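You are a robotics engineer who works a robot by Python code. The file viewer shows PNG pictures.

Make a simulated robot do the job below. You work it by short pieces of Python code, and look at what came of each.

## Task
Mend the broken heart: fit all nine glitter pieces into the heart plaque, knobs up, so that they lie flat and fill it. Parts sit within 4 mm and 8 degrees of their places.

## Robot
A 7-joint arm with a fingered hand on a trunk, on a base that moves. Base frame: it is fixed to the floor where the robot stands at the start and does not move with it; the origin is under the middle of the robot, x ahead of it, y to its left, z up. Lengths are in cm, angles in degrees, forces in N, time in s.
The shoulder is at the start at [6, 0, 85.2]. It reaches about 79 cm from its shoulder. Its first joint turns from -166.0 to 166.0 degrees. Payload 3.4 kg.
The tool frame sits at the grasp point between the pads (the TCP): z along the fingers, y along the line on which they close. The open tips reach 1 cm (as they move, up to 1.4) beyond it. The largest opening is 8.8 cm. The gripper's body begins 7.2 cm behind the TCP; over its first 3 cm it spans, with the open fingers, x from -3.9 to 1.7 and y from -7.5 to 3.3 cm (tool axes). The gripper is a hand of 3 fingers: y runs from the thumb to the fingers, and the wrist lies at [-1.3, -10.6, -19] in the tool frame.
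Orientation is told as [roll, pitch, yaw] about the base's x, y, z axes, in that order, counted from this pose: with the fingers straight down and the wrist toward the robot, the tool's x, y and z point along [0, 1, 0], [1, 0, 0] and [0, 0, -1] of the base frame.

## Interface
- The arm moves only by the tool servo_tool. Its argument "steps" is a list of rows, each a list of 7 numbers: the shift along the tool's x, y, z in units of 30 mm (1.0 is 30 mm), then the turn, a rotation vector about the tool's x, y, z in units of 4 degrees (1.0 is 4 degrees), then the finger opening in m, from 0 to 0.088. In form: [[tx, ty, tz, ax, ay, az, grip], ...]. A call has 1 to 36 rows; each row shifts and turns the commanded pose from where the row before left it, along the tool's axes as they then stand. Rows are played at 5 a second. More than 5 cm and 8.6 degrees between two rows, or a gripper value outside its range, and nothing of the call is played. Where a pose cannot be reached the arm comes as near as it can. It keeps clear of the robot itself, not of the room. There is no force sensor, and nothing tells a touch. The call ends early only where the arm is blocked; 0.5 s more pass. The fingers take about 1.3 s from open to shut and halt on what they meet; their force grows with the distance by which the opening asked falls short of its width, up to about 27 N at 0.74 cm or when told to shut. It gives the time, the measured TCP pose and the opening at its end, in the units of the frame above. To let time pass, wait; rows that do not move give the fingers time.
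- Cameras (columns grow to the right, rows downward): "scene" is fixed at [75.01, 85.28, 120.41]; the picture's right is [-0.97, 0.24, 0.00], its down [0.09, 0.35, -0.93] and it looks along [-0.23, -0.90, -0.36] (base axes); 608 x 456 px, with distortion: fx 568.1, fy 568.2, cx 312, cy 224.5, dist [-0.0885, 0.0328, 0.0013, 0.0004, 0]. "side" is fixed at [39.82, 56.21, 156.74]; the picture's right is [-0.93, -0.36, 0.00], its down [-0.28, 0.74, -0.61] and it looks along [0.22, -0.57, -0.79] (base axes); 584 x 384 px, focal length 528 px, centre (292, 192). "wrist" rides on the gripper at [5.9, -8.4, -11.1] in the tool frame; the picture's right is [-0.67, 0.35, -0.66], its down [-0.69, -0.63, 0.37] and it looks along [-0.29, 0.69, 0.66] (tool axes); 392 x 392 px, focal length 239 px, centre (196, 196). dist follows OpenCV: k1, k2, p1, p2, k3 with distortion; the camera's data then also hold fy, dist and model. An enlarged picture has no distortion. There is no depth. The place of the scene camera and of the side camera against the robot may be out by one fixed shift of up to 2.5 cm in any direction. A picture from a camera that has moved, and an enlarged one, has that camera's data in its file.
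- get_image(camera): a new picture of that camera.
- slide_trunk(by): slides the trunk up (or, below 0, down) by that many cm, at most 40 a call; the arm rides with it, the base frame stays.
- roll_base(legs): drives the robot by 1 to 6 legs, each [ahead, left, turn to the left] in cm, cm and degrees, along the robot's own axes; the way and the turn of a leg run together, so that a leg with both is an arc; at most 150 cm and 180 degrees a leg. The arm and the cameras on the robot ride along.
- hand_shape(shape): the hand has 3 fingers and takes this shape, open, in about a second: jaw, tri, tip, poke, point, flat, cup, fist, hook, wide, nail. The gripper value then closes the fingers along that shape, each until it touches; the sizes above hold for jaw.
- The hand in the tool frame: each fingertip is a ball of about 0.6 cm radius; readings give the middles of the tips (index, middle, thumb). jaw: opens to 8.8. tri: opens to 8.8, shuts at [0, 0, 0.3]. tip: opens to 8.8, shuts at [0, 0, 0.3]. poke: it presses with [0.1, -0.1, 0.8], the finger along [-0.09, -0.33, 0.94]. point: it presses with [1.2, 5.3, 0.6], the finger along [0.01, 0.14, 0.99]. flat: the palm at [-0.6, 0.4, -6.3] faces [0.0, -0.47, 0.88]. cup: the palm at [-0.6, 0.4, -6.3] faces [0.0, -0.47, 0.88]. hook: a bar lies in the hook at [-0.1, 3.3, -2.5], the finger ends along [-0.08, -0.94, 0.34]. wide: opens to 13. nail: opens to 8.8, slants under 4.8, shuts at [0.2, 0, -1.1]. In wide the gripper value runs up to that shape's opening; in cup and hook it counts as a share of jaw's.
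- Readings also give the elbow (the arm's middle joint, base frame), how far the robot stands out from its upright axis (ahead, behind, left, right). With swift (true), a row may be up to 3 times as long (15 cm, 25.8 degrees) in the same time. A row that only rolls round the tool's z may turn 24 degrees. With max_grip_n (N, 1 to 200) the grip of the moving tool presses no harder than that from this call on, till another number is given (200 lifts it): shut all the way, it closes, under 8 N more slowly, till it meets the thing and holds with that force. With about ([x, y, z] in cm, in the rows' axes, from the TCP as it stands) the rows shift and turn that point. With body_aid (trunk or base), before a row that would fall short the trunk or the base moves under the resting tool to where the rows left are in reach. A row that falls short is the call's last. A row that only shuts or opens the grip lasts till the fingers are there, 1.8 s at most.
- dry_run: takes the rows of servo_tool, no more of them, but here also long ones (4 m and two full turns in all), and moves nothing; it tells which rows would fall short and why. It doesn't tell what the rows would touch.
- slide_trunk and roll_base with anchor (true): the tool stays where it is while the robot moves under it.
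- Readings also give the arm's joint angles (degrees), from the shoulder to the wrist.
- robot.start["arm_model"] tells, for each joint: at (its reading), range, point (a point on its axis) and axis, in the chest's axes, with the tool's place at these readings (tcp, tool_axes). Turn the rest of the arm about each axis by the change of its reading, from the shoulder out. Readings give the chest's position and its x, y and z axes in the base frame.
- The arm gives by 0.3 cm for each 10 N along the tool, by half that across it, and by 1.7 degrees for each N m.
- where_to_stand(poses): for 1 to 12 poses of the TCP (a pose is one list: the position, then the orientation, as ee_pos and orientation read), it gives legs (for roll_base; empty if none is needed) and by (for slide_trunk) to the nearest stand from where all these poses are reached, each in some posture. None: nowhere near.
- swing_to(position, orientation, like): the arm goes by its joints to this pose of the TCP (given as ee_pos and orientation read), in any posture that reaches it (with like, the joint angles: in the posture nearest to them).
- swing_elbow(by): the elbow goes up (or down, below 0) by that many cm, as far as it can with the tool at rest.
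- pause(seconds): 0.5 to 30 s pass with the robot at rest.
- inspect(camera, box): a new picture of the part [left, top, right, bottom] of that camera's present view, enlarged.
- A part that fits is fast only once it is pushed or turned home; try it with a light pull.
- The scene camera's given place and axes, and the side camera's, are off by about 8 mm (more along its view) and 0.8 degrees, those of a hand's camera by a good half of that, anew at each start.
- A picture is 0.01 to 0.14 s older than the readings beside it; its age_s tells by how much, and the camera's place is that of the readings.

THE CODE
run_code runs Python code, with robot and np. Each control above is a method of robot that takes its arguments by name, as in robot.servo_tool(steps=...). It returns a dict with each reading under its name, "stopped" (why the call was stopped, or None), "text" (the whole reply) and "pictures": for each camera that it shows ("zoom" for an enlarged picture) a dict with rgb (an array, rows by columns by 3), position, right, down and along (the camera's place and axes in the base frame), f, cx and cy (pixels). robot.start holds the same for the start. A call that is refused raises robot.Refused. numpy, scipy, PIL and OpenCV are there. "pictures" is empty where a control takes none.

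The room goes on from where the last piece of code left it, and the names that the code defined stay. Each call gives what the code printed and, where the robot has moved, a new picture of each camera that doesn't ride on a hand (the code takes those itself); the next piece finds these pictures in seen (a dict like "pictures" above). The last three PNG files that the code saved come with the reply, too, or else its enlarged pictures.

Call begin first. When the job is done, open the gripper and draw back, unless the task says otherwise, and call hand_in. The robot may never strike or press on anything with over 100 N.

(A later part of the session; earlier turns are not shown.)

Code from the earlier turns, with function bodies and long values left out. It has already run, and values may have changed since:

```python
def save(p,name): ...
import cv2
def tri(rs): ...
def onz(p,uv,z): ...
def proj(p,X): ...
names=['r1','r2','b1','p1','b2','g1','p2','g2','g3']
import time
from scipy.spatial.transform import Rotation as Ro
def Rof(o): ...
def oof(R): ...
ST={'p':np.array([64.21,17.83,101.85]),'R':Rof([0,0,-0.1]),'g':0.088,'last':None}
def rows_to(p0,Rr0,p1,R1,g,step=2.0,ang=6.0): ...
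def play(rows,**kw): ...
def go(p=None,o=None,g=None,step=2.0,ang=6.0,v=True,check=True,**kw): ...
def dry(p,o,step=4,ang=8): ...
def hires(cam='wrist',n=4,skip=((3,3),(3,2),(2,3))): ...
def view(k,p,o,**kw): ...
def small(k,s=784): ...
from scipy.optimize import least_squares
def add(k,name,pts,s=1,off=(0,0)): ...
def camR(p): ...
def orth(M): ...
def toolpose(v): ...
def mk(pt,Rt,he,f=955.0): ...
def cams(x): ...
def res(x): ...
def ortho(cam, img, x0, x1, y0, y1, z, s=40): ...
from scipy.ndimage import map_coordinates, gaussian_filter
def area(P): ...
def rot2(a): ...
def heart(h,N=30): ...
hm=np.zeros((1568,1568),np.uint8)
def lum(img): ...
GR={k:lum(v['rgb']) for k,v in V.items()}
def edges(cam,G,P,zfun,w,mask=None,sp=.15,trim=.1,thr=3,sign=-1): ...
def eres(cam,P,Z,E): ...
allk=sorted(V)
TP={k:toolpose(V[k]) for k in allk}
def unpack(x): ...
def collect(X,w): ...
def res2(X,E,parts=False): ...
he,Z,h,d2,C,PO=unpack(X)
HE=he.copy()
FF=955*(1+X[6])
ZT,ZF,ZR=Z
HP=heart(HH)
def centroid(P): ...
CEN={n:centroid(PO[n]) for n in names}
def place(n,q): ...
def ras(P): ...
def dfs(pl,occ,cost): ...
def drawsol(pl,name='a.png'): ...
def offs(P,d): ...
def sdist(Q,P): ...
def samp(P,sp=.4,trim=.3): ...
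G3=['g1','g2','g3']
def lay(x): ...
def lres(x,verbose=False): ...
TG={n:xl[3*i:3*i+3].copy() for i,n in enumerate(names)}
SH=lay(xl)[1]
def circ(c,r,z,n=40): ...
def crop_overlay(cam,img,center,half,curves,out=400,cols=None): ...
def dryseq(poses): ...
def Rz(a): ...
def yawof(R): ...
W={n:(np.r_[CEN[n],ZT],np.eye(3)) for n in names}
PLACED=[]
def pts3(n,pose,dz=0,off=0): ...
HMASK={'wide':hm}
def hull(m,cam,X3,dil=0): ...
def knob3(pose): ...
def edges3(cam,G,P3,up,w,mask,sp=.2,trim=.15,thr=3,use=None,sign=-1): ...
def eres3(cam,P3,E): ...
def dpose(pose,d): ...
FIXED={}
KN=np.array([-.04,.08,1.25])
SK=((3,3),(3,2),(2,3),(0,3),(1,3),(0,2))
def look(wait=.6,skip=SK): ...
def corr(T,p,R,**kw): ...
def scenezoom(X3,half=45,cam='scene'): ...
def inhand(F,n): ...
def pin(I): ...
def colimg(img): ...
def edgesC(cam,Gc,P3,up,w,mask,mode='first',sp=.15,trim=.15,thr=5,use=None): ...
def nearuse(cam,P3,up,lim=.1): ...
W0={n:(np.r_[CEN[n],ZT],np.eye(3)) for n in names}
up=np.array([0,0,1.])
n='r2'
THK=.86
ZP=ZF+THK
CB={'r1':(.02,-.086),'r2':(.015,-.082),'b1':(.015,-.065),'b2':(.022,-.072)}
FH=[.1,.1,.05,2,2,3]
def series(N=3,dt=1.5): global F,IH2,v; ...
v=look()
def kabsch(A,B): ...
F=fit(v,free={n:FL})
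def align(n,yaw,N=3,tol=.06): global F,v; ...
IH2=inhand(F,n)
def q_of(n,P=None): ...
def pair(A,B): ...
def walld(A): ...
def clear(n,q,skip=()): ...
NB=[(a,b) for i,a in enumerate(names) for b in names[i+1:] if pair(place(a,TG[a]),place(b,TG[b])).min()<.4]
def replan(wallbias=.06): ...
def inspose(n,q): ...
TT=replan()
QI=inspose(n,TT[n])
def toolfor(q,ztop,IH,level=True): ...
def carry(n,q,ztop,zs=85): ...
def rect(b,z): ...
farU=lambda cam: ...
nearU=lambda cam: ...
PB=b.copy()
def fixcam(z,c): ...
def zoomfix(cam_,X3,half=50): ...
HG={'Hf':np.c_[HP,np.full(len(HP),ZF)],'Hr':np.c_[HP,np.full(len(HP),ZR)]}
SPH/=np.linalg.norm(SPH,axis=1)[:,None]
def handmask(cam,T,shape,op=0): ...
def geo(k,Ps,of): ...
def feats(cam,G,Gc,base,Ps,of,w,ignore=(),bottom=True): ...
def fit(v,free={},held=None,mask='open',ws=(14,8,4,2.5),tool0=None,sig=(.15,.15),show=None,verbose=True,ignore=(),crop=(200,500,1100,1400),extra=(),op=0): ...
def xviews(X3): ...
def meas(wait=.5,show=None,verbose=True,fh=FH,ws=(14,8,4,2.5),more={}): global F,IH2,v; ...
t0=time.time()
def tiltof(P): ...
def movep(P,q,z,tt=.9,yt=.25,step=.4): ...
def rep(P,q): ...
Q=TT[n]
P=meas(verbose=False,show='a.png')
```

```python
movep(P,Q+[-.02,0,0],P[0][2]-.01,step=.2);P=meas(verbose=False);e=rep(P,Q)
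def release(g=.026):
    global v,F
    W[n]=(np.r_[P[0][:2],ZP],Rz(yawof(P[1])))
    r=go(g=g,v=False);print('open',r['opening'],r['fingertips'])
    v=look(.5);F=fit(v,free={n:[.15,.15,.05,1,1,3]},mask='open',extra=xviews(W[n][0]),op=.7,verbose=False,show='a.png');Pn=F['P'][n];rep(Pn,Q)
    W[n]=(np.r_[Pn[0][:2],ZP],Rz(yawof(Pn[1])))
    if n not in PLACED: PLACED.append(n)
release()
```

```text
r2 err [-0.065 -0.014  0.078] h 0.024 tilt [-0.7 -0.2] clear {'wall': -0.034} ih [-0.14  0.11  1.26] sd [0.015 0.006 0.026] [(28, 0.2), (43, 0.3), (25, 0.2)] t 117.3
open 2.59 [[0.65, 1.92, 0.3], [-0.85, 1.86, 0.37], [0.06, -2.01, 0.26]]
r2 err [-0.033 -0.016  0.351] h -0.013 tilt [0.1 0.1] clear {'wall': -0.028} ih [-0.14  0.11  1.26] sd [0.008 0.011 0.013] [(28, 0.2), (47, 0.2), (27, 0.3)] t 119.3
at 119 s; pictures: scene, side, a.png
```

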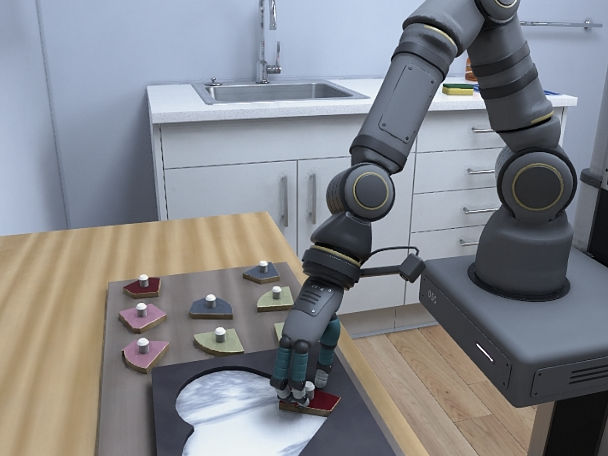

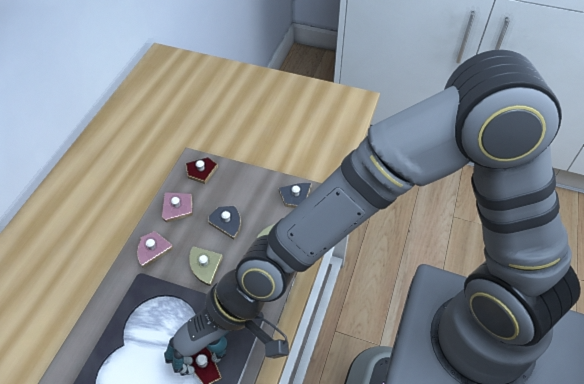

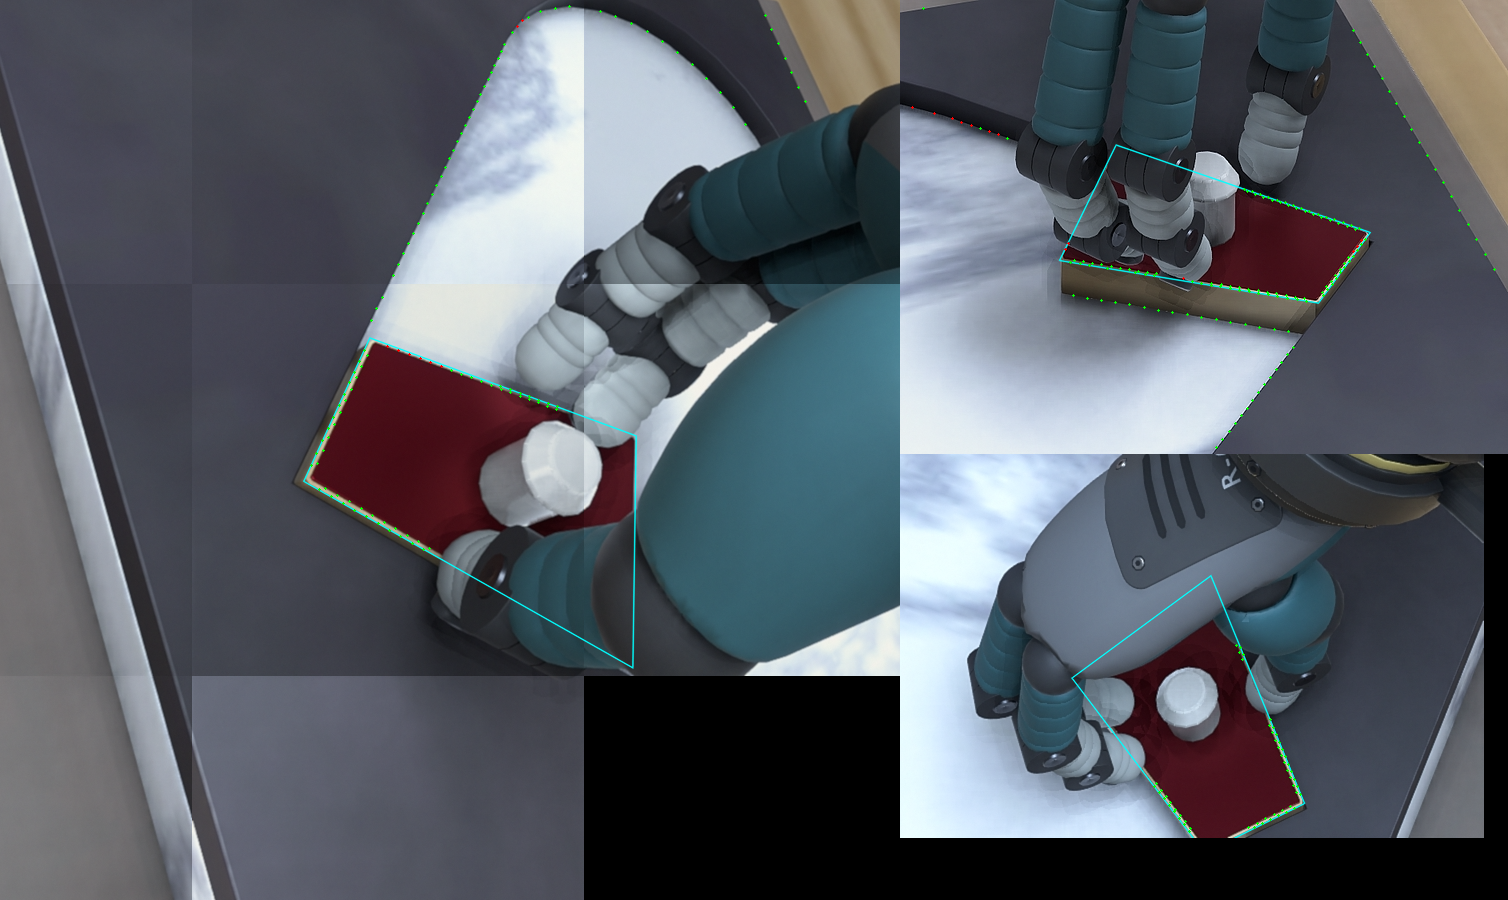

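```python
go(ST['p']+[0,0,2.5],step=.6,v=False);go([*ST['p'][:2],86],step=1.5,v=False)
TT=replan();print({k:(TT[k]-TG[k]).round(2) for k in TT})
Wb=dict(W);Pb=list(PLACED)
for order in (['g2','p1','b2','p2','g1','b1','g3','r1'],['g3','b1','g1','p2','b2','g2','p1','r1'],['g2','p1','b2','g3','b1','g1','p2','r1'],['g1','b1','g3','p2','g2','b2','p1','r1']):
    out=[]
    for o in order:
        qi=inspose(o,TT[o]);out.append((o,min(clear(o,qi).values())))
        W[o]=(np.r_[TT[o][:2],ZP],Rz(TT[o][2]));PLACED.append(o)
    print(out);W.update(Wb);PLACED[:]=Pb
save(zoomfix('scene',W['r2'][0],70),'a.png')
```

```text
{'r1': array([-0.04, -0.  , -0.7 ]), 'b1': array([-0.05, -0.01, -0.6 ]), 'p1': array([-0.03, -0.01, -0.47]), 'b2': array([-0.  , -0.  , -0.63]), 'g1': array([-0.03, -0.02, -0.66]), 'p2': array([-0.02, -0.01, -0.76]), 'g2': array([-0.01,  0.  , -0.58]), 'g3': array([-0.07, -0.03, -0.12])}
[('g2', 0.31), ('p1', 0.097), ('b2', 0.067), ('p2', 0.278), ('g1', 0.041), ('b1', 0.096), ('g3', 0.071), ('r1', 0.081)]
[('g3', 0.244), ('b1', 0.237), ('g1', 0.121), ('p2', 0.089), ('b2', 0.155), ('g2', 0.075), ('p1', 0.072), ('r1', 0.081)]
[('g2', 0.31), ('p1', 0.097), ('b2', 0.067), ('g3', 0.069), ('b1', 0.237), ('g1', 0.121), ('p2', 0.071), ('r1', 0.081)]
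[('g1', 0.317), ('b1', 0.182), ('g3', 0.096), ('p2', 0.089), ('g2', 0.31), ('b2', 0.065), ('p1', 0.072), ('r1', 0.081)]
at 121 s; pictures: scene, side, a.png
```

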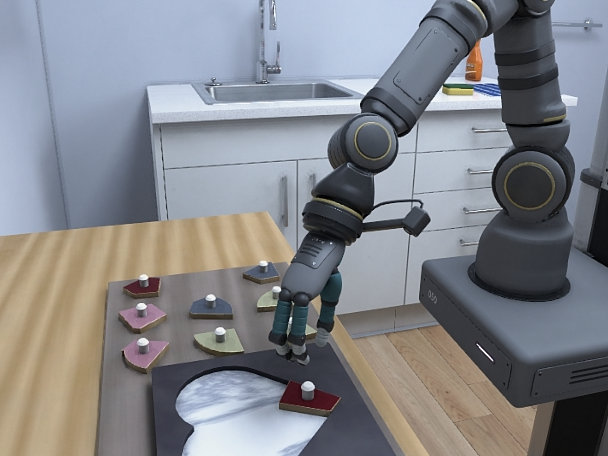

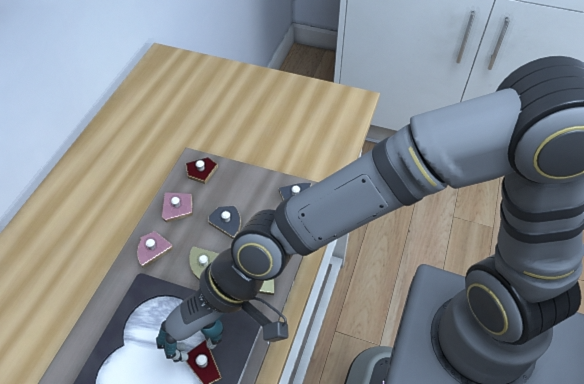

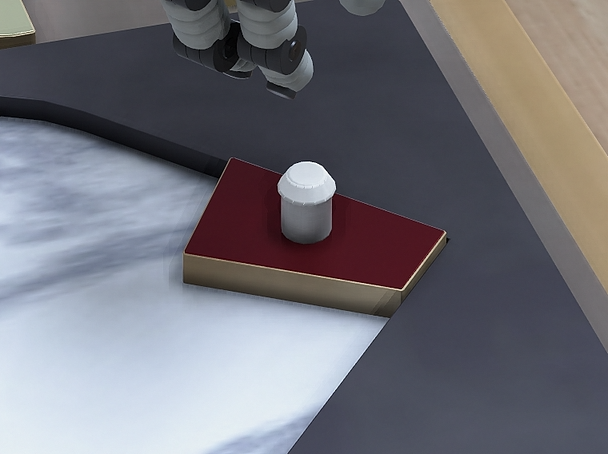

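```python
go(g=.03,v=False)
NV=[]
for yaw,lst in ((60,['g3','g2','g1','b1']),(-50,['b1','g1','g2','g3'])):
    for o in lst:
        p=np.r_[CEN[o]-rot2(yaw)@[.5,2.2],84]
        d=dry(p,[0,0,yaw])
        if not d.startswith('every'): print(o,yaw,d);continue
        go(p,[0,0,yaw],v=False);v=look();F=fit(v,verbose=False,ws=(20,12,6,3));print(o,yaw,F['x'][:3],F['Q'].get(o));NV.append((v,F['T'],o))
ims=[]
for v,T,o in NV:
    cam=mk(*T,HE,FF);ims.append(crop_overlay(cam,v['rgb'],W[o][0],240,[pts3(o,W[o])],450))
ims+=[ims[0]*0]*(8-len(ims))
save(np.vstack([np.hstack(ims[:4]),np.hstack(ims[4:])]),'a.png')
```

```text
g3 60 [ 0.107 -0.093 -0.024] (79, 0.6)
g2 60 [ 0.174 -0.036 -0.038] (73, 0.3)
g1 60 [-0.033  0.057  0.039] (77, 0.5)
b1 60 [-0.028  0.077  0.029] (73, 0.6)
b1 -50 [ 0.033  0.152 -0.001] (69, 0.4)
g1 -50 [ 0.055  0.152 -0.007] (76, 1.7)
g2 -50 [-0.118  0.034 -0.038] (73, 0.4)
g3 -50 [-0.078  0.035  0.049] (72, 0.8)
at 144 s; pictures: scene, side, a.png
```

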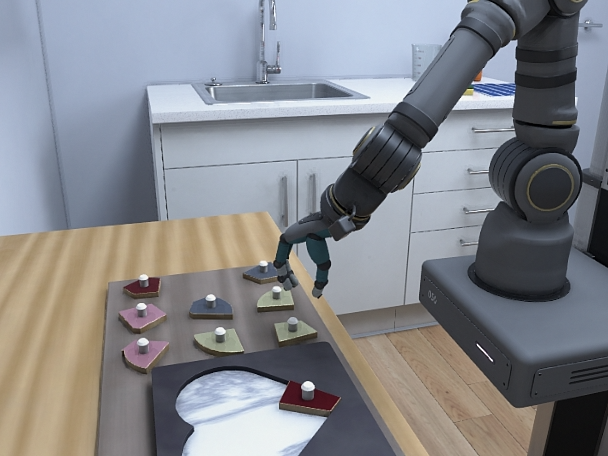

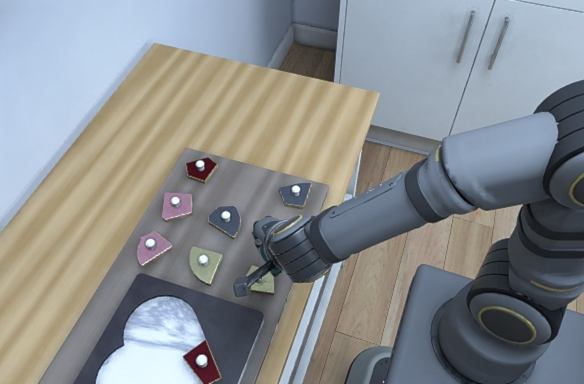

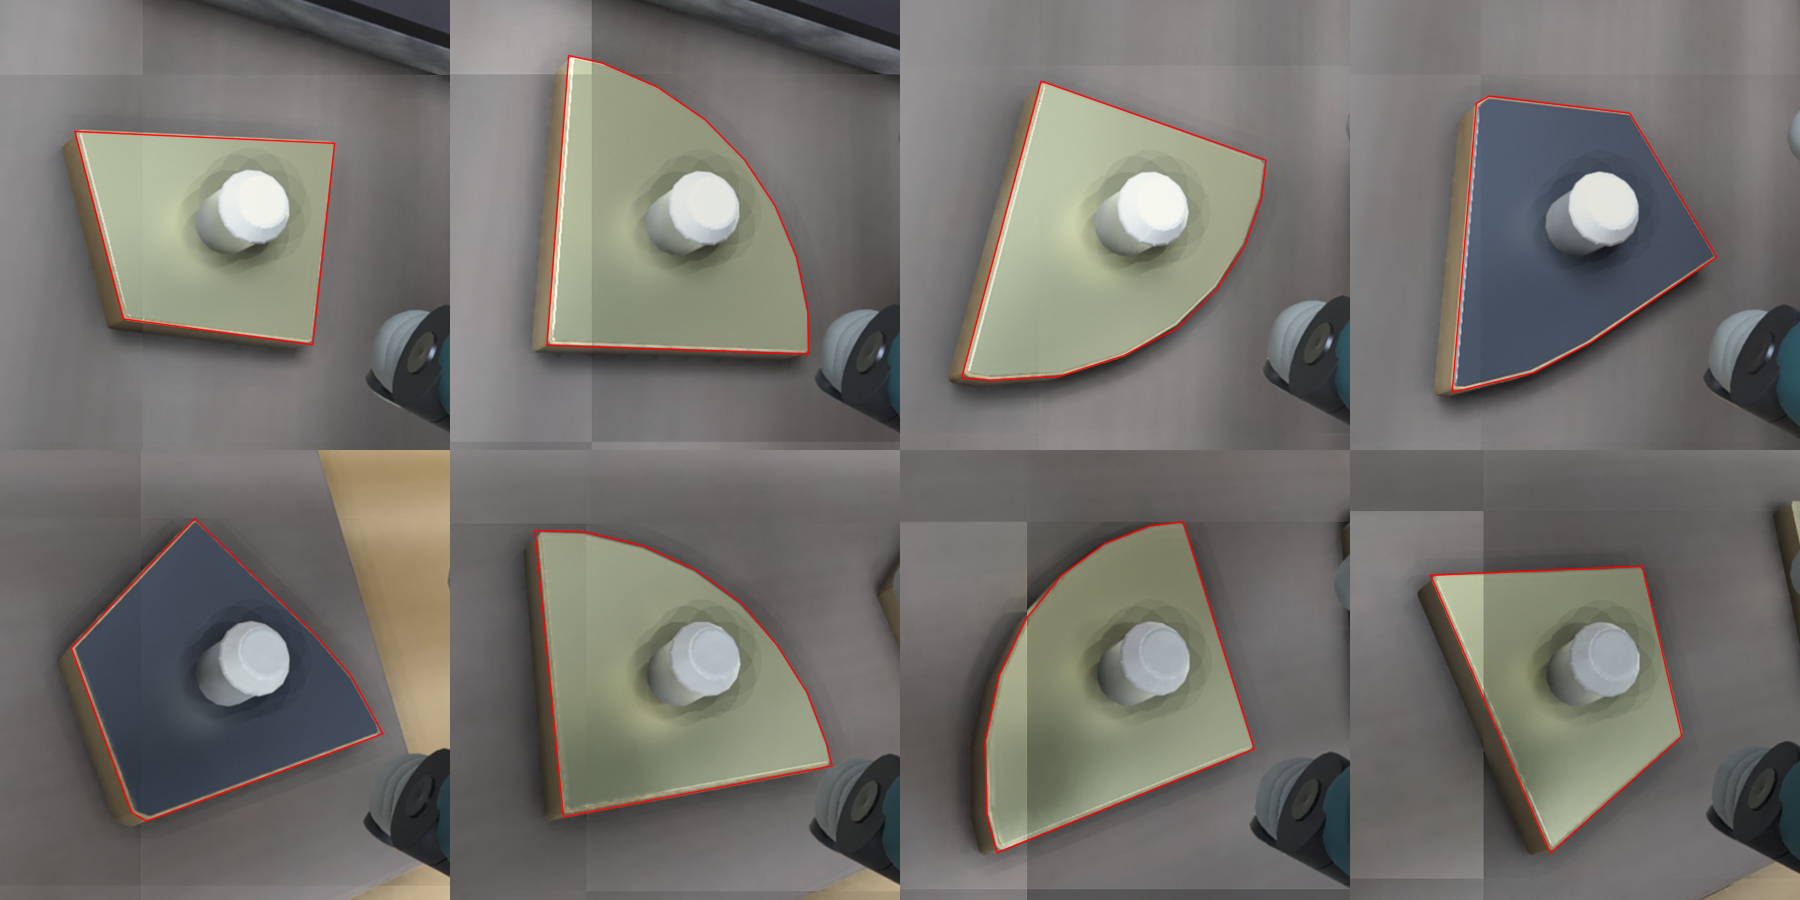

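```python
def edges3(cam,G,P3,up,w,mask,sp=.2,trim=.15,thr=3,use=None,sign=-1):
    out=[];n=len(P3);s=np.arange(-w-1,w+1.01,.25)
    for i in range(n):
        if use is not None and not use[i]: continue
        a,b=P3[i],P3[(i+1)%n];L=np.linalg.norm(b-a)
        if min((a-cam['position'])@cam['along'],(b-cam['position'])@cam['along'])<3: continue
        m=max(1,int((L-2*trim)/sp));t=(trim+(np.arange(m)+.5)*(L-2*trim)/m)/L if L>2*trim else np.array([.5])
        X3=a+t[:,None]*(b-a);uv=proj(cam,X3);e=np.diff(proj(cam,[a,b]),axis=0)[0];e/=np.linalg.norm(e);no=np.array([e[1],-e[0]])
        if (proj(cam,X3[:1]+np.cross(b-a,up)/L*.05)[0]-uv[0])@no<0:no=-no
        pts=uv[:,None]+s[None,:,None]*no
        ok=(pts.min((1,2))>3)&(pts[...,0].max(1)<G.shape[1]-4)&(pts[...,1].max(1)<G.shape[0]-4);pts=pts[ok];uv=uv[ok]
        if not len(uv): continue
        ok=~mask[np.round(pts[...,1]).astype(int),np.round(pts[...,0]).astype(int)].any(1);pts=pts[ok];uv=uv[ok]
        if not len(uv): continue
        pr=np.mean([map_coordinates(G,[(pts+e*d)[...,1],(pts+e*d)[...,0]],order=1) for d in (-2,0,2)],0)
        g=sign*(pr[:,8:]-pr[:,:-8])/2
        for q,gg in zip(uv,g):
            pk=np.where((gg[1:-1]>=gg[:-2])&(gg[1:-1]>gg[2:])&(gg[1:-1]>max(thr,(.45 if w<=4 else .999)*gg[1:-1].max())))[0]
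            if not len(pk): continue
            j=pk[-1]+1
            dj=.5*(gg[j-1]-gg[j+1])/(gg[j-1]-2*gg[j]+gg[j+1]-1e-9)
            out.append((i,*(q+no*(s[4+j]+dj*.25))))
    return np.array(out).reshape(-1,3)
SHold=dict(SH)
# b2: the long arc segment gets its missing vertex
B=SH['b2']
if len(B)==10: SH['b2']=np.insert(B,1,B[0]+(B[1]-B[0])*.24,0)
RF=['g1','g2','g3','b1','b2']
views=[(v['G'],T,HMASK['open'],dict(W)) for v,T,o in NV]+[(GR[k],dpose(TP[k],np.r_[d2[allk.index(k)][:3],np.degrees(d2[allk.index(k)][3:])]),hm,W0) for k in 'hik']
ii=np.r_[0,np.cumsum([len(SH[o]) for o in RF])];S0=np.vstack([SH[o] for o in RF]);xx=np.zeros(6*len(views)+S0.size)
def un3(xx):
    Sx=dict(SH);A=S0+xx[6*len(views):].reshape(-1,2)
    for i,o in enumerate(RF): Sx[o]=A[ii[i]:ii[i+1]]
    return [mk(*dpose(vw[1],xx[6*j:6*j+6]),HE,FF) for j,vw in enumerate(views)],{o:np.c_[Sx[o]+CEN[o],np.full(len(Sx[o]),ZT)] for o in names if o!='r2'},Sx
for w in (4,3,3):
    cams,G_,_=un3(xx);EE=[]
    for j,(vw,cam) in enumerate(zip(views,cams)):
        m=vw[2].copy()
        for o in names: hull(m,cam,knob3(vw[3][o]),2)
        for o in G_:
            e=edges3(cam,vw[0],G_[o],up,w,m,trim=.12)
            if len(e)>2: EE.append((j,o,e))
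    def f3(xx):
        cams,G_,_=un3(xx);r=np.concatenate([eres3(cams[j],G_[o],e) for j,o,e in EE])
        return np.r_[np.sign(r)*np.sqrt(np.log1p((r/.7)**2))*.6,xx[:6*len(views)]/np.tile([.03]*3+[.08]*3,len(views)),xx[6*len(views):]/.04]
    xx=least_squares(f3,xx,max_nfev=8,x_scale='jac').x
cams,G_,Sx=un3(xx)
for o in RF:
    r=np.concatenate([eres3(cams[j],G_[o],e) for j,oo,e in EE if oo==o]);print(o,np.percentile(abs(r),[50,80]),area(SH[o]),area(Sx[o]),centroid(Sx[o]),abs(Sx[o]-SH[o]).max())
SH.update({o:Sx[o] for o in RF})
SM={o:samp(SH[o]) for o in names};G3=[];xl2=np.r_[np.ravel([TG[o] for o in names]),.09,.07]
xl2=least_squares(lres,xl2,loss='soft_l1',f_scale=.02).x;print(xl2[27:]);lres(xl2,True)
TG={o:xl2[3*i:3*i+3].copy() for i,o in enumerate(names)};print(TG)
print({(a,b):round(pair(place(a,TG[a]),place(b,TG[b])).min(),3) for a,b in NB},{o:round(walld(place(o,TG[o])).min(),3) for o in names})
```

```text
g1 [0.1   0.262] 25.19002114965864 24.659423544836866 [-0.026 -0.014] 0.05289611610818534
g2 [0.163 0.322] 25.092560815849513 24.874760445648757 [-0.004  0.005] 0.01572120929210641
g3 [0.16  0.283] 19.12919800397919 19.175505387218333 [-0.014  0.02 ] 0.03156027127894756
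b1 [0.147 0.279] 22.95319422220657 23.063468222153908 [-0.005 -0.007] 0.017052669565387646
b2 [0.204 0.39 ] 26.03110070604542 25.98353568146538 [ 0.005 -0.007] 0.04088963630163578
[0.11 0.06]
r1 [-0.011 -0.002  0.01 ]
r2 [-0.007 -0.001  0.017]
b1 [-0.011 -0.     0.022]
p1 [-0.011 -0.001  0.009]
b2 [-0.008  0.002  0.015]
g1 [-0.009  0.     0.016]
p2 [-0.016 -0.002  0.017]
g2 [-0.005  0.003  0.015]
g3 [-0.011 -0.004  0.006]
{'r1': array([67.555, 36.367, 75.006]), 'r2': array([60.994, 34.705, 76.714]), 'b1': array([  66.005,   41.588, -169.989]), 'p1': array([ 65.669,  31.691, -59.864]), 'b2': array([ 72.326,  32.803, 160.053]), 'g1': array([ 70.57 ,  42.92 , 109.998]), 'p2': array([ 71.948,  38.568, -45.158]), 'g2': array([  69.774,   28.922, -129.829]), 'g3': array([ 62.767,  38.024, 140.147])}
{('r1', 'r2'): np.float64(0.21), ('r1', 'b1'): np.float64(0.099), ('r1', 'p1'): np.float64(0.098), ('r1', 'b2'): np.float64(0.101), ('r1', 'p2'): np.float64(0.107), ('r1', 'g3'): np.float64(0.098), ('r2', 'p1'): np.float64(0.105), ('r2', 'g3'): np.float64(0.103), ('b1', 'g1'): np.float64(0.109), ('b1', 'p2'): np.float64(0.084), ('b1', 'g3'): np.float64(0.101), ('p1', 'b2'): np.float64(0.105), ('p1', 'g2'): np.float64(0.109), ('p1', 'g3'): np.float64(0.122), ('b2', 'p2'): np.float64(0.113), ('b2', 'g2'): np.float64(0.111), ('g1', 'p2'): np.float64(0.107)} {'r1': np.float64(2.737), 'r2': np.float64(0.056), 'b1': np.float64(0.011), 'p1': np.float64(0.039), 'b2': np.float64(0.025), 'g1': np.float64(0.026), 'p2': np.float64(0.014), 'g2': np.float64(0.032), 'g3': np.float64(0.052)}
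at 144 s; pictures: none, as the robot has not moved
```

```python
def pick(name,yaw,force=2):
    global n,v,F,IH2,P
    n=name;Rd=Rof([0,0,yaw]);p=W[n][0]-Rd@KN
    if ST['p'][2]<83.9: go([*ST['p'][:2],85],step=1,v=False)
    zs=max(85,ST['p'][2]);y0=oof(ST['R'])[2]
    if abs(y0-yaw)>90: go([*(ST['p'][:2]+p[:2])/2,zs],[0,0,(y0+yaw)/2],g=.03,v=False)
    go([*p[:2],zs],[0,0,yaw],g=.03,v=False);go([*p[:2],81.8],step=1.2,v=False)
    v=look();F=fit(v,free={n:[.03,.03,.003,.05,.05,.5]},ws=(20,12,6,3),verbose=False);W[n]=F['P'][n];print('hover',F['x'][:3],F['x'][6:12],F['Q'].get(n))
    assert F['Q'].get(n,(0,9))[0]>20 and F['Q'][n][1]<1
    align(n,yaw)
    e=F['T'][1].T@(W[n][0]-F['T'][0]);assert np.abs(e-KN).max()<.2
    IH2=inhand(F,n)
    r=go(g=0.0,max_grip_n=force,v=False);print('shut',r['opening'],r['fingertips'])
    P=meas(.5,verbose=False,fh=[.15,.15,.03,1.5,1.5,4],ws=(20,12,6,3,2.5));prp(P)
    go(ST['p']+[0,0,1.0],step=.3,v=False)
    P=meas(.5,verbose=False,show='a.png');prp(P)
def prp(P): print(' ',n,P[0],'yaw %.2f'%yawof(P[1]),'tilt',tiltof(P).round(1),'ih',IH2[0].round(2),[Q.get(n) for Q in F['QQ']],ST['last']['fingertips'])
pick('g3',-40)
```

```text
hover [0.125 0.033 0.006] [ 0.008 -0.018  0.    -0.001  0.     0.015] (62, 0.2)
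 knob in tool [-0.054  0.086  1.197] [  0.04   0.01 -39.72] (37, 0.3)
shut 0.38 [[0.83, 0.87, 0.28], [-0.75, 1.0, 0.45], [-0.04, -0.88, 0.34]]
  g3 [59.107 18.694 78.014] yaw 0.49 tilt [-0.6 -0.5] ih [-0.03  0.32  1.19] [(45, 0.2), (53, 0.5), (13, 0.2)] [[0.83, 0.87, 0.28], [-0.75, 1.0, 0.45], [-0.04, -0.88, 0.34]]
  g3 [59.125 18.711 79.   ] yaw -4.41 tilt [-0.9 -1.2] ih [0.03 0.32 1.19] [(42, 0.1), (53, 0.3), (13, 0.2)] [[0.82, 1.02, 0.23], [-0.75, 1.0, 0.45], [0.08, -0.83, 0.3]]
at 153 s; pictures: scene, side, a.png
```

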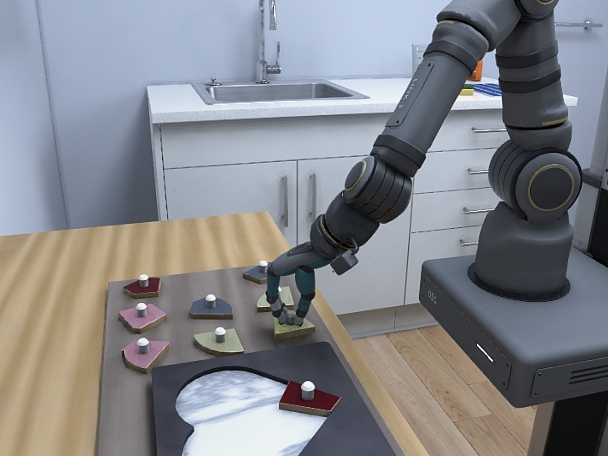

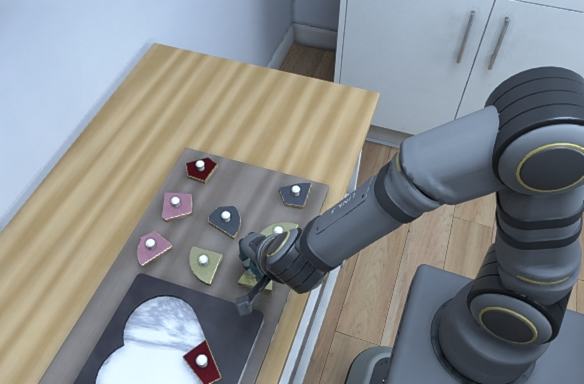

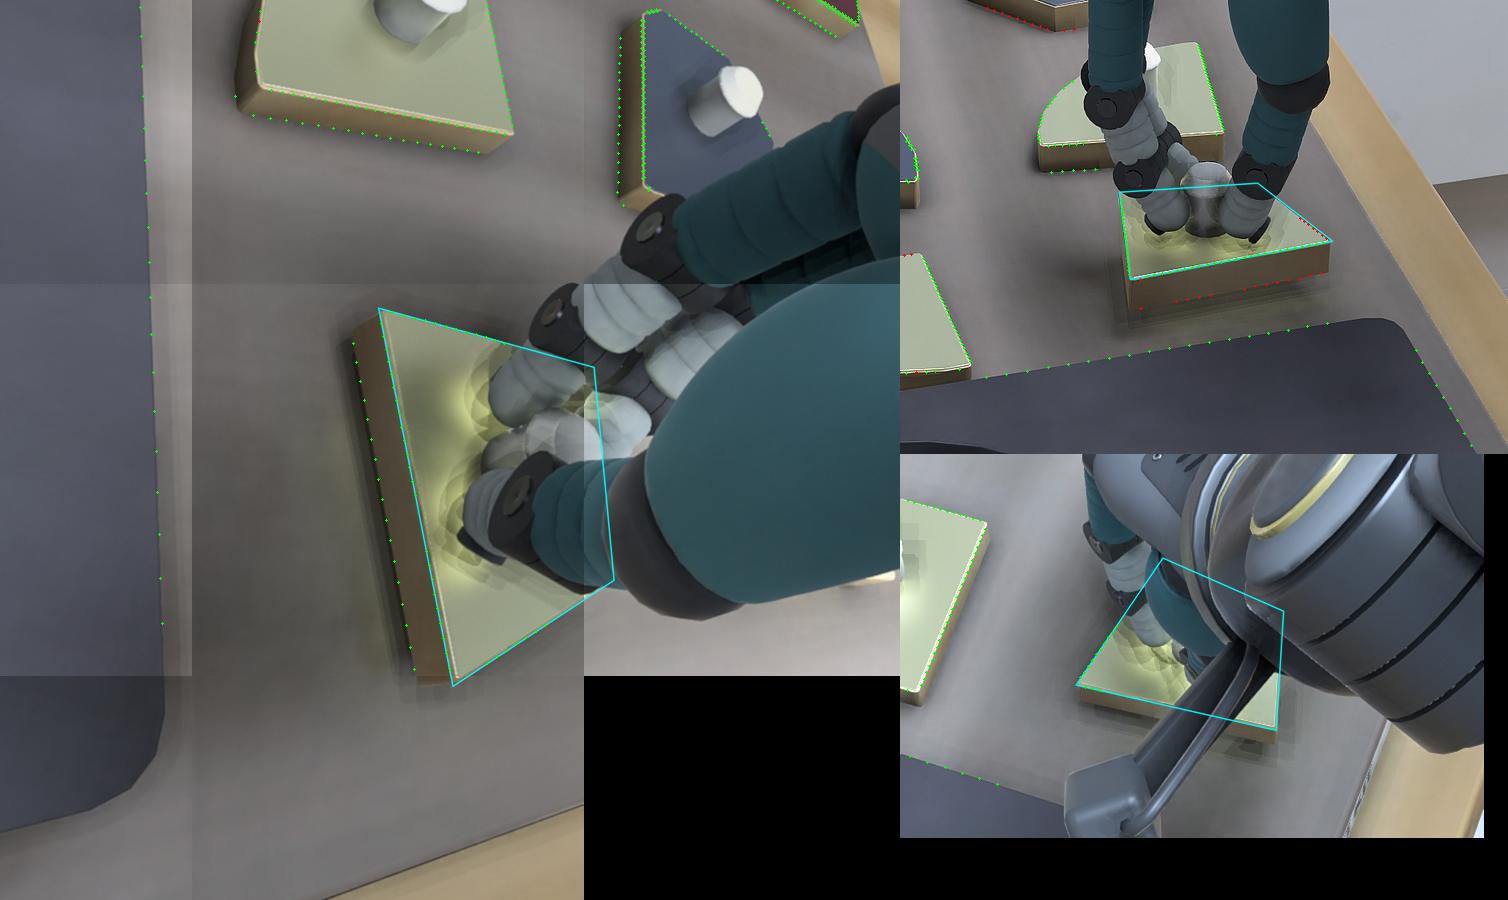

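```python
for i in range(3):
    P=meas(1.5,verbose=False,ws=(20,12,6,3,2.5),show='a.png');prp(P)
```

```text
g3 [59.126 18.71  78.995] yaw -4.46 tilt [-0.9 -1.2] ih [0.03 0.32 1.19] [(42, 0.2), (53, 0.4), (13, 0.2)] [[0.82, 1.02, 0.23], [-0.75, 1.0, 0.45], [0.08, -0.83, 0.3]]
  g3 [59.111 18.702 78.997] yaw -3.04 tilt [-0.9 -1.1] ih [0.02 0.31 1.19] [(43, 0.2), (53, 0.4), (12, 0.2)] [[0.82, 0.92, 0.25], [-0.75, 1.0, 0.45], [-0.02, -0.94, 0.34]]
  g3 [59.111 18.702 78.996] yaw -3.03 tilt [-0.9 -1.1] ih [0.02 0.31 1.19] [(42, 0.2), (53, 0.4), (12, 0.2)] [[0.82, 0.92, 0.25], [-0.75, 1.0, 0.45], [-0.02, -0.94, 0.34]]
at 157 s; pictures: scene, side, a.png
```

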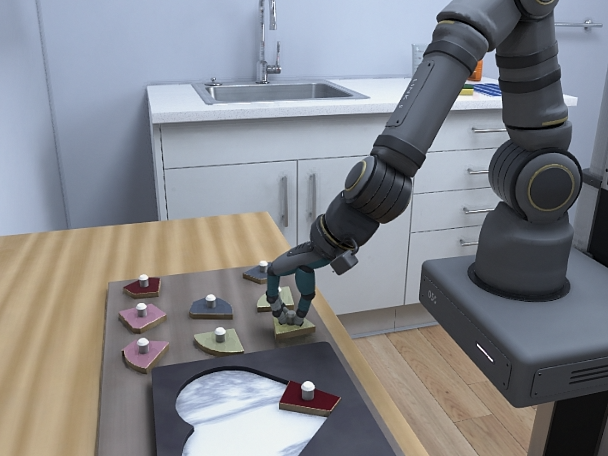

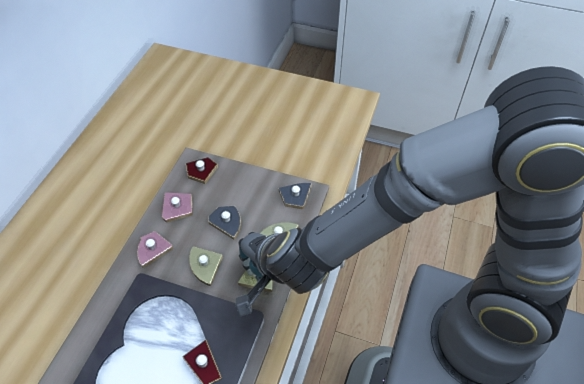

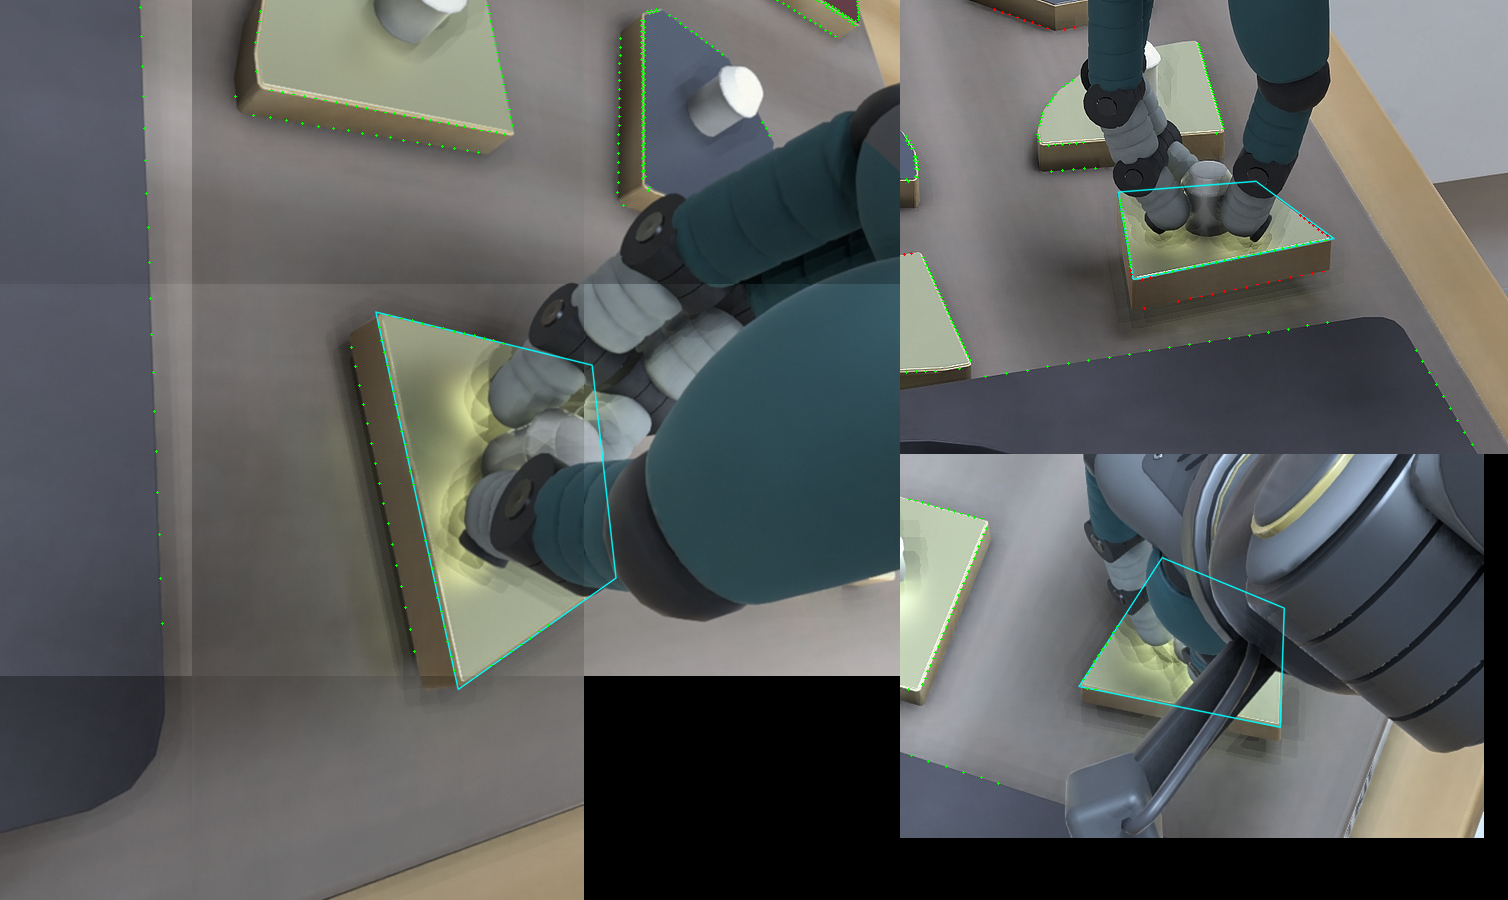

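```python
def approach():
    global TT,Q,QI,P
    TT=replan(.08);Q=TT[n];QI=inspose(n,Q);print('target',Q,clear(n,Q),'insert',(QI-Q).round(3),clear(n,QI))
    carry(n,QI,ZP+1.5)
    P=meas(ws=(24,14,7,3,2.5),show='a.png',fh=[.1,.1,.05,2,2,4]);rep(P,QI)
approach()
```

```text
target [ 62.707  37.999 140.165] {'wall': 0.027, 'r2': 0.111} insert [ 0.309 -0.002  0.059] {'wall': 0.252, 'r2': 0.258}
cmd [63.075 37.693 82.105] [ -1.412  -0.01  103.528] got [63.1, 37.56, 82.03] [-1.4, 0.0, 103.6] open 0.33 q [-12.1, 33.0, 0.8, 94.2, 43.3, 60.6, -116.2] t 166.8
 tool [63.381 37.389 82.08 ] [ -1.4   -0.08 103.72] d [ 0.1  -0.07  0.  ] sd [0.005 0.005 0.01 ] [-0.1  0.7  0.  -1.1]
     r2:70/0.6 r2c:70/0.9 g3:41/0.2 g3b:17/0.0 Hf:4/0.1 Hr:13/0.0 Pt:36/0.1
     r2:24/0.1 r2c:23/0.9 r2b:3/0.8 g3:54/0.2 g3b:25/0.6 Hf:14/0.8 Hr:20/0.6 Pt:8/0.5
     r2:40/0.3 r2c:55/0.2 g3:20/0.1 Hf:13/0.1
   g3 [63.306 37.724 80.842] yaw 140.11 tilt [-0.32  0.32] d [-0.01  0.03 -0.05 -0.39 -0.35 -0.3  -0.01] sd [0.005 0.007 0.009]
g3 err [ 0.29  -0.272 -0.111] h 1.426 tilt [-0.3  0.3] clear {'wall': 0.649, 'r2': 0.15} ih [0.02 0.34 1.24] sd [0.005 0.007 0.009] [(41, 0.2), (54, 0.2), (20, 0.1)] t 167.3
at 167 s; pictures: scene, side, a.png
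```

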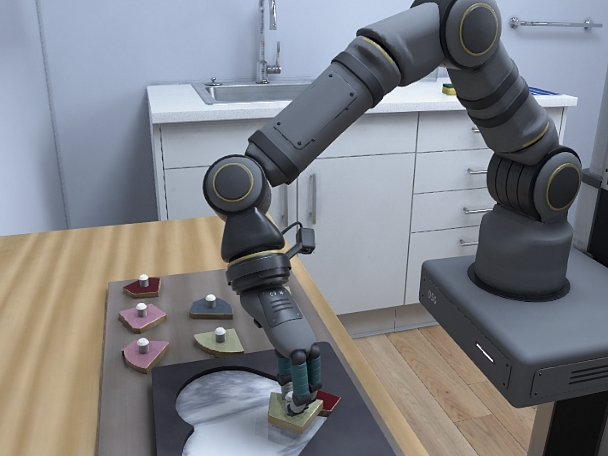

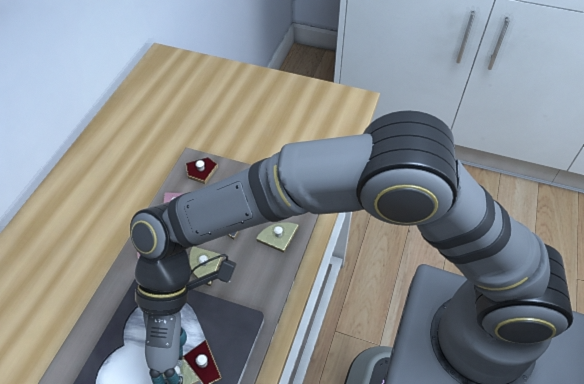

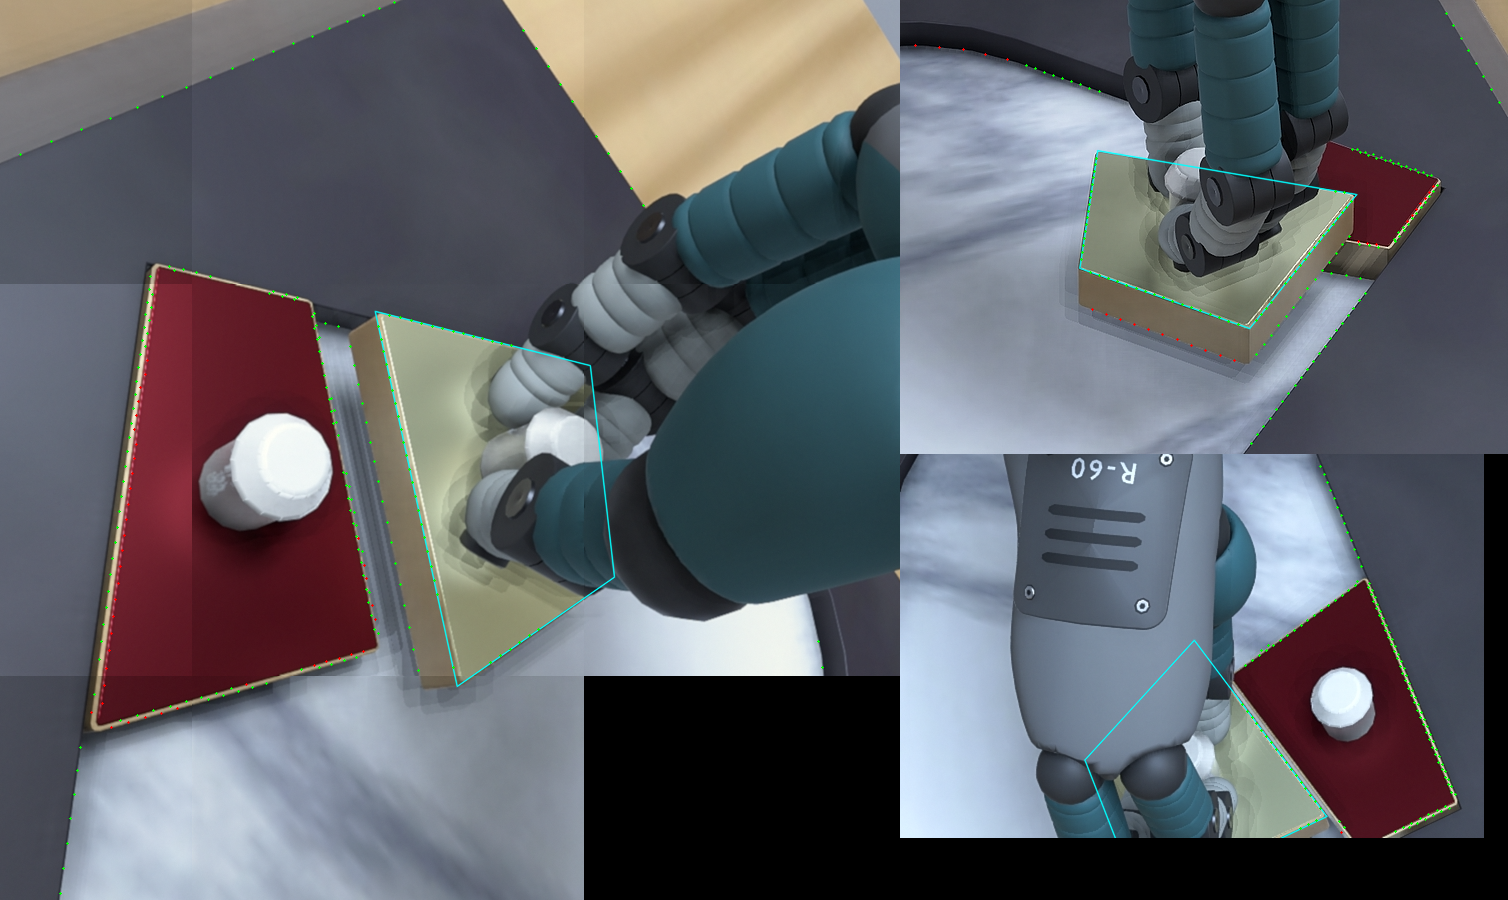

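```python
def mc(P): return min(clear(n,q_of(n,P)).values())
def center(h=1.05,need=None,N=8):
    global P
    best=min(clear(n,QI).values());need=max(.045,best*.55) if need is None else need
    for it in range(N):
        movep(P,QI,ZP+h,tt=1.0,yt=.3);P=meas(.4,verbose=False);e=rep(P,QI)
        if mc(P)>=need and np.linalg.norm(tiltof(P))<1.6 and abs(P[0][2]-ZP-h)<.15: return True
    return False
def lower(hs=(.55,.14)):
    global P
    for h in hs:
        q=q_of(n,P);q[:2]+=(QI[:2]-q[:2])*.5
        z0=IH2[0][2];movep(P,q,ZP+h,tt=9,yt=9,step=.2);P=meas(.4,verbose=False,show='a.png');rep(P,QI)
        if P[0][2]-ZP>h+.15 or np.linalg.norm(tiltof(P))>2.5: print('CAUGHT');return False
    return True
def seat(N=5,tol=.04):
    global P
    movep(P,Q,ZP+.06,step=.15,tt=1.2);P=meas(.4,verbose=False);e=rep(P,Q)
    for it in range(N):
        ok=np.linalg.norm(e[:2])<tol and abs(e[2])<.5
        if ok and P[0][2]-ZP<.05: break
        q=q_of(n,P)-e*[.7,.7,.8]
        movep(P,q,ZP+(0 if np.linalg.norm(e[:2])<.08 else .03),step=.15,tt=1.5,yt=.35);P=meas(.4,verbose=False,show='a.png');e=rep(P,Q)
    return e
if center() and lower(): e=seat()
```

```text
Traceback (most recent call last):
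  File "code41", line 25, in <module>
    if center() and lower(): e=seat()
       ~~~~~~^^
  File "code41", line 6, in center
    movep(P,QI,ZP+h,tt=1.0,yt=.3);P=meas(.4,verbose=False);e=rep(P,QI)
                                    ~~~~^^^^^^^^^^^^^^^^^^
  File "code31", line 98, in meas
    v=look(wait);T=toolpose(v)
  File "code20", line 4, in look
    if wait: ST['last']=robot.pause(seconds=wait)
                        ~~~~~~~~~~~^^^^^^^^^^^^^^
Refused: 0.4 is not a number from 0.5 to 30
at 168 s; pictures: scene, side
```

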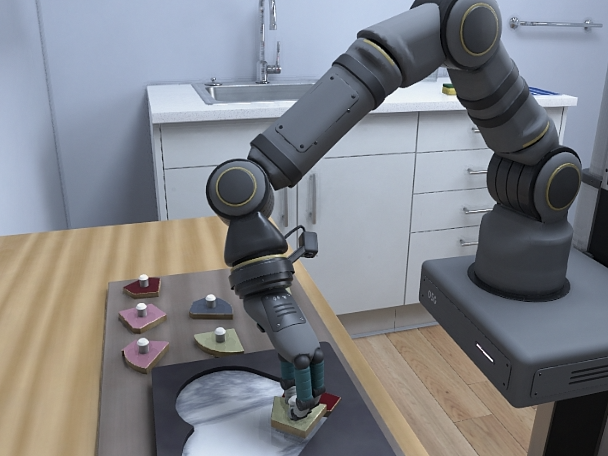

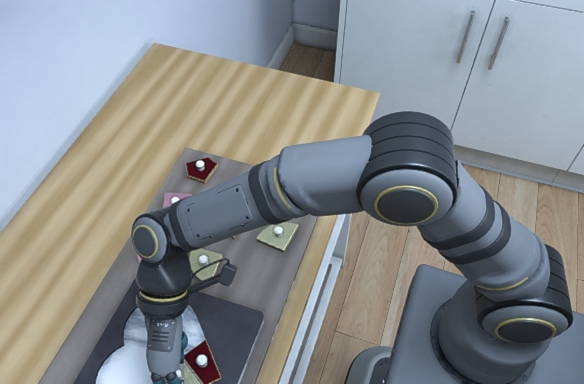

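```python
def look(wait=.6,skip=SK):
    if wait: ST['last']=robot.pause(seconds=max(.5,wait))
    return hires(skip=skip)
P=meas(.5,verbose=False,ws=(20,12,6,3,2.5));rep(P,QI)
if center() and lower(): e=seat()
```

```text
g3 err [ 0.005  0.017 -0.127] h 1.038 tilt [-0.4  0.5] clear {'wall': 0.243, 'r2': 0.269} ih [0.02 0.35 1.25] sd [0.005 0.007 0.009] [(43, 0.1), (57, 0.3), (17, 0.1)] t 168.5
g3 err [ 0.008  0.012 -0.115] h 1.040 tilt [-0.3  0.5] clear {'wall': 0.25, 'r2': 0.267} ih [0.02 0.35 1.25] sd [0.005 0.007 0.009] [(41, 0.1), (57, 0.2), (17, 0.2)] t 169.2
g3 err [-0.124  0.072 -1.177] h 0.544 tilt [-0.6  0. ] clear {'wall': 0.064, 'r2': 0.208} ih [0.03 0.34 1.25] sd [0.005 0.008 0.009] [(45, 0.1), (57, 0.2), (15, 0.1)] t 170.9
g3 err [-0.033  0.03  -1.157] h 0.170 tilt [-0.5 -0.1] clear {'wall': 0.16, 'r2': 0.217} ih [0.03 0.34 1.25] sd [0.005 0.008 0.009] [(43, 0.1), (58, 0.2), (15, 0.1)] t 172.4
g3 err [-0.01  -0.01  -0.021] h 0.045 tilt [-0.5 -0.1] clear {'wall': 0.026, 'r2': 0.096} ih [0.03 0.34 1.24] sd [0.005 0.007 0.009] [(44, 0.1), (57, 0.2), (14, 0.2)] t 174.0
at 174 s; pictures: scene, side, a.png
```

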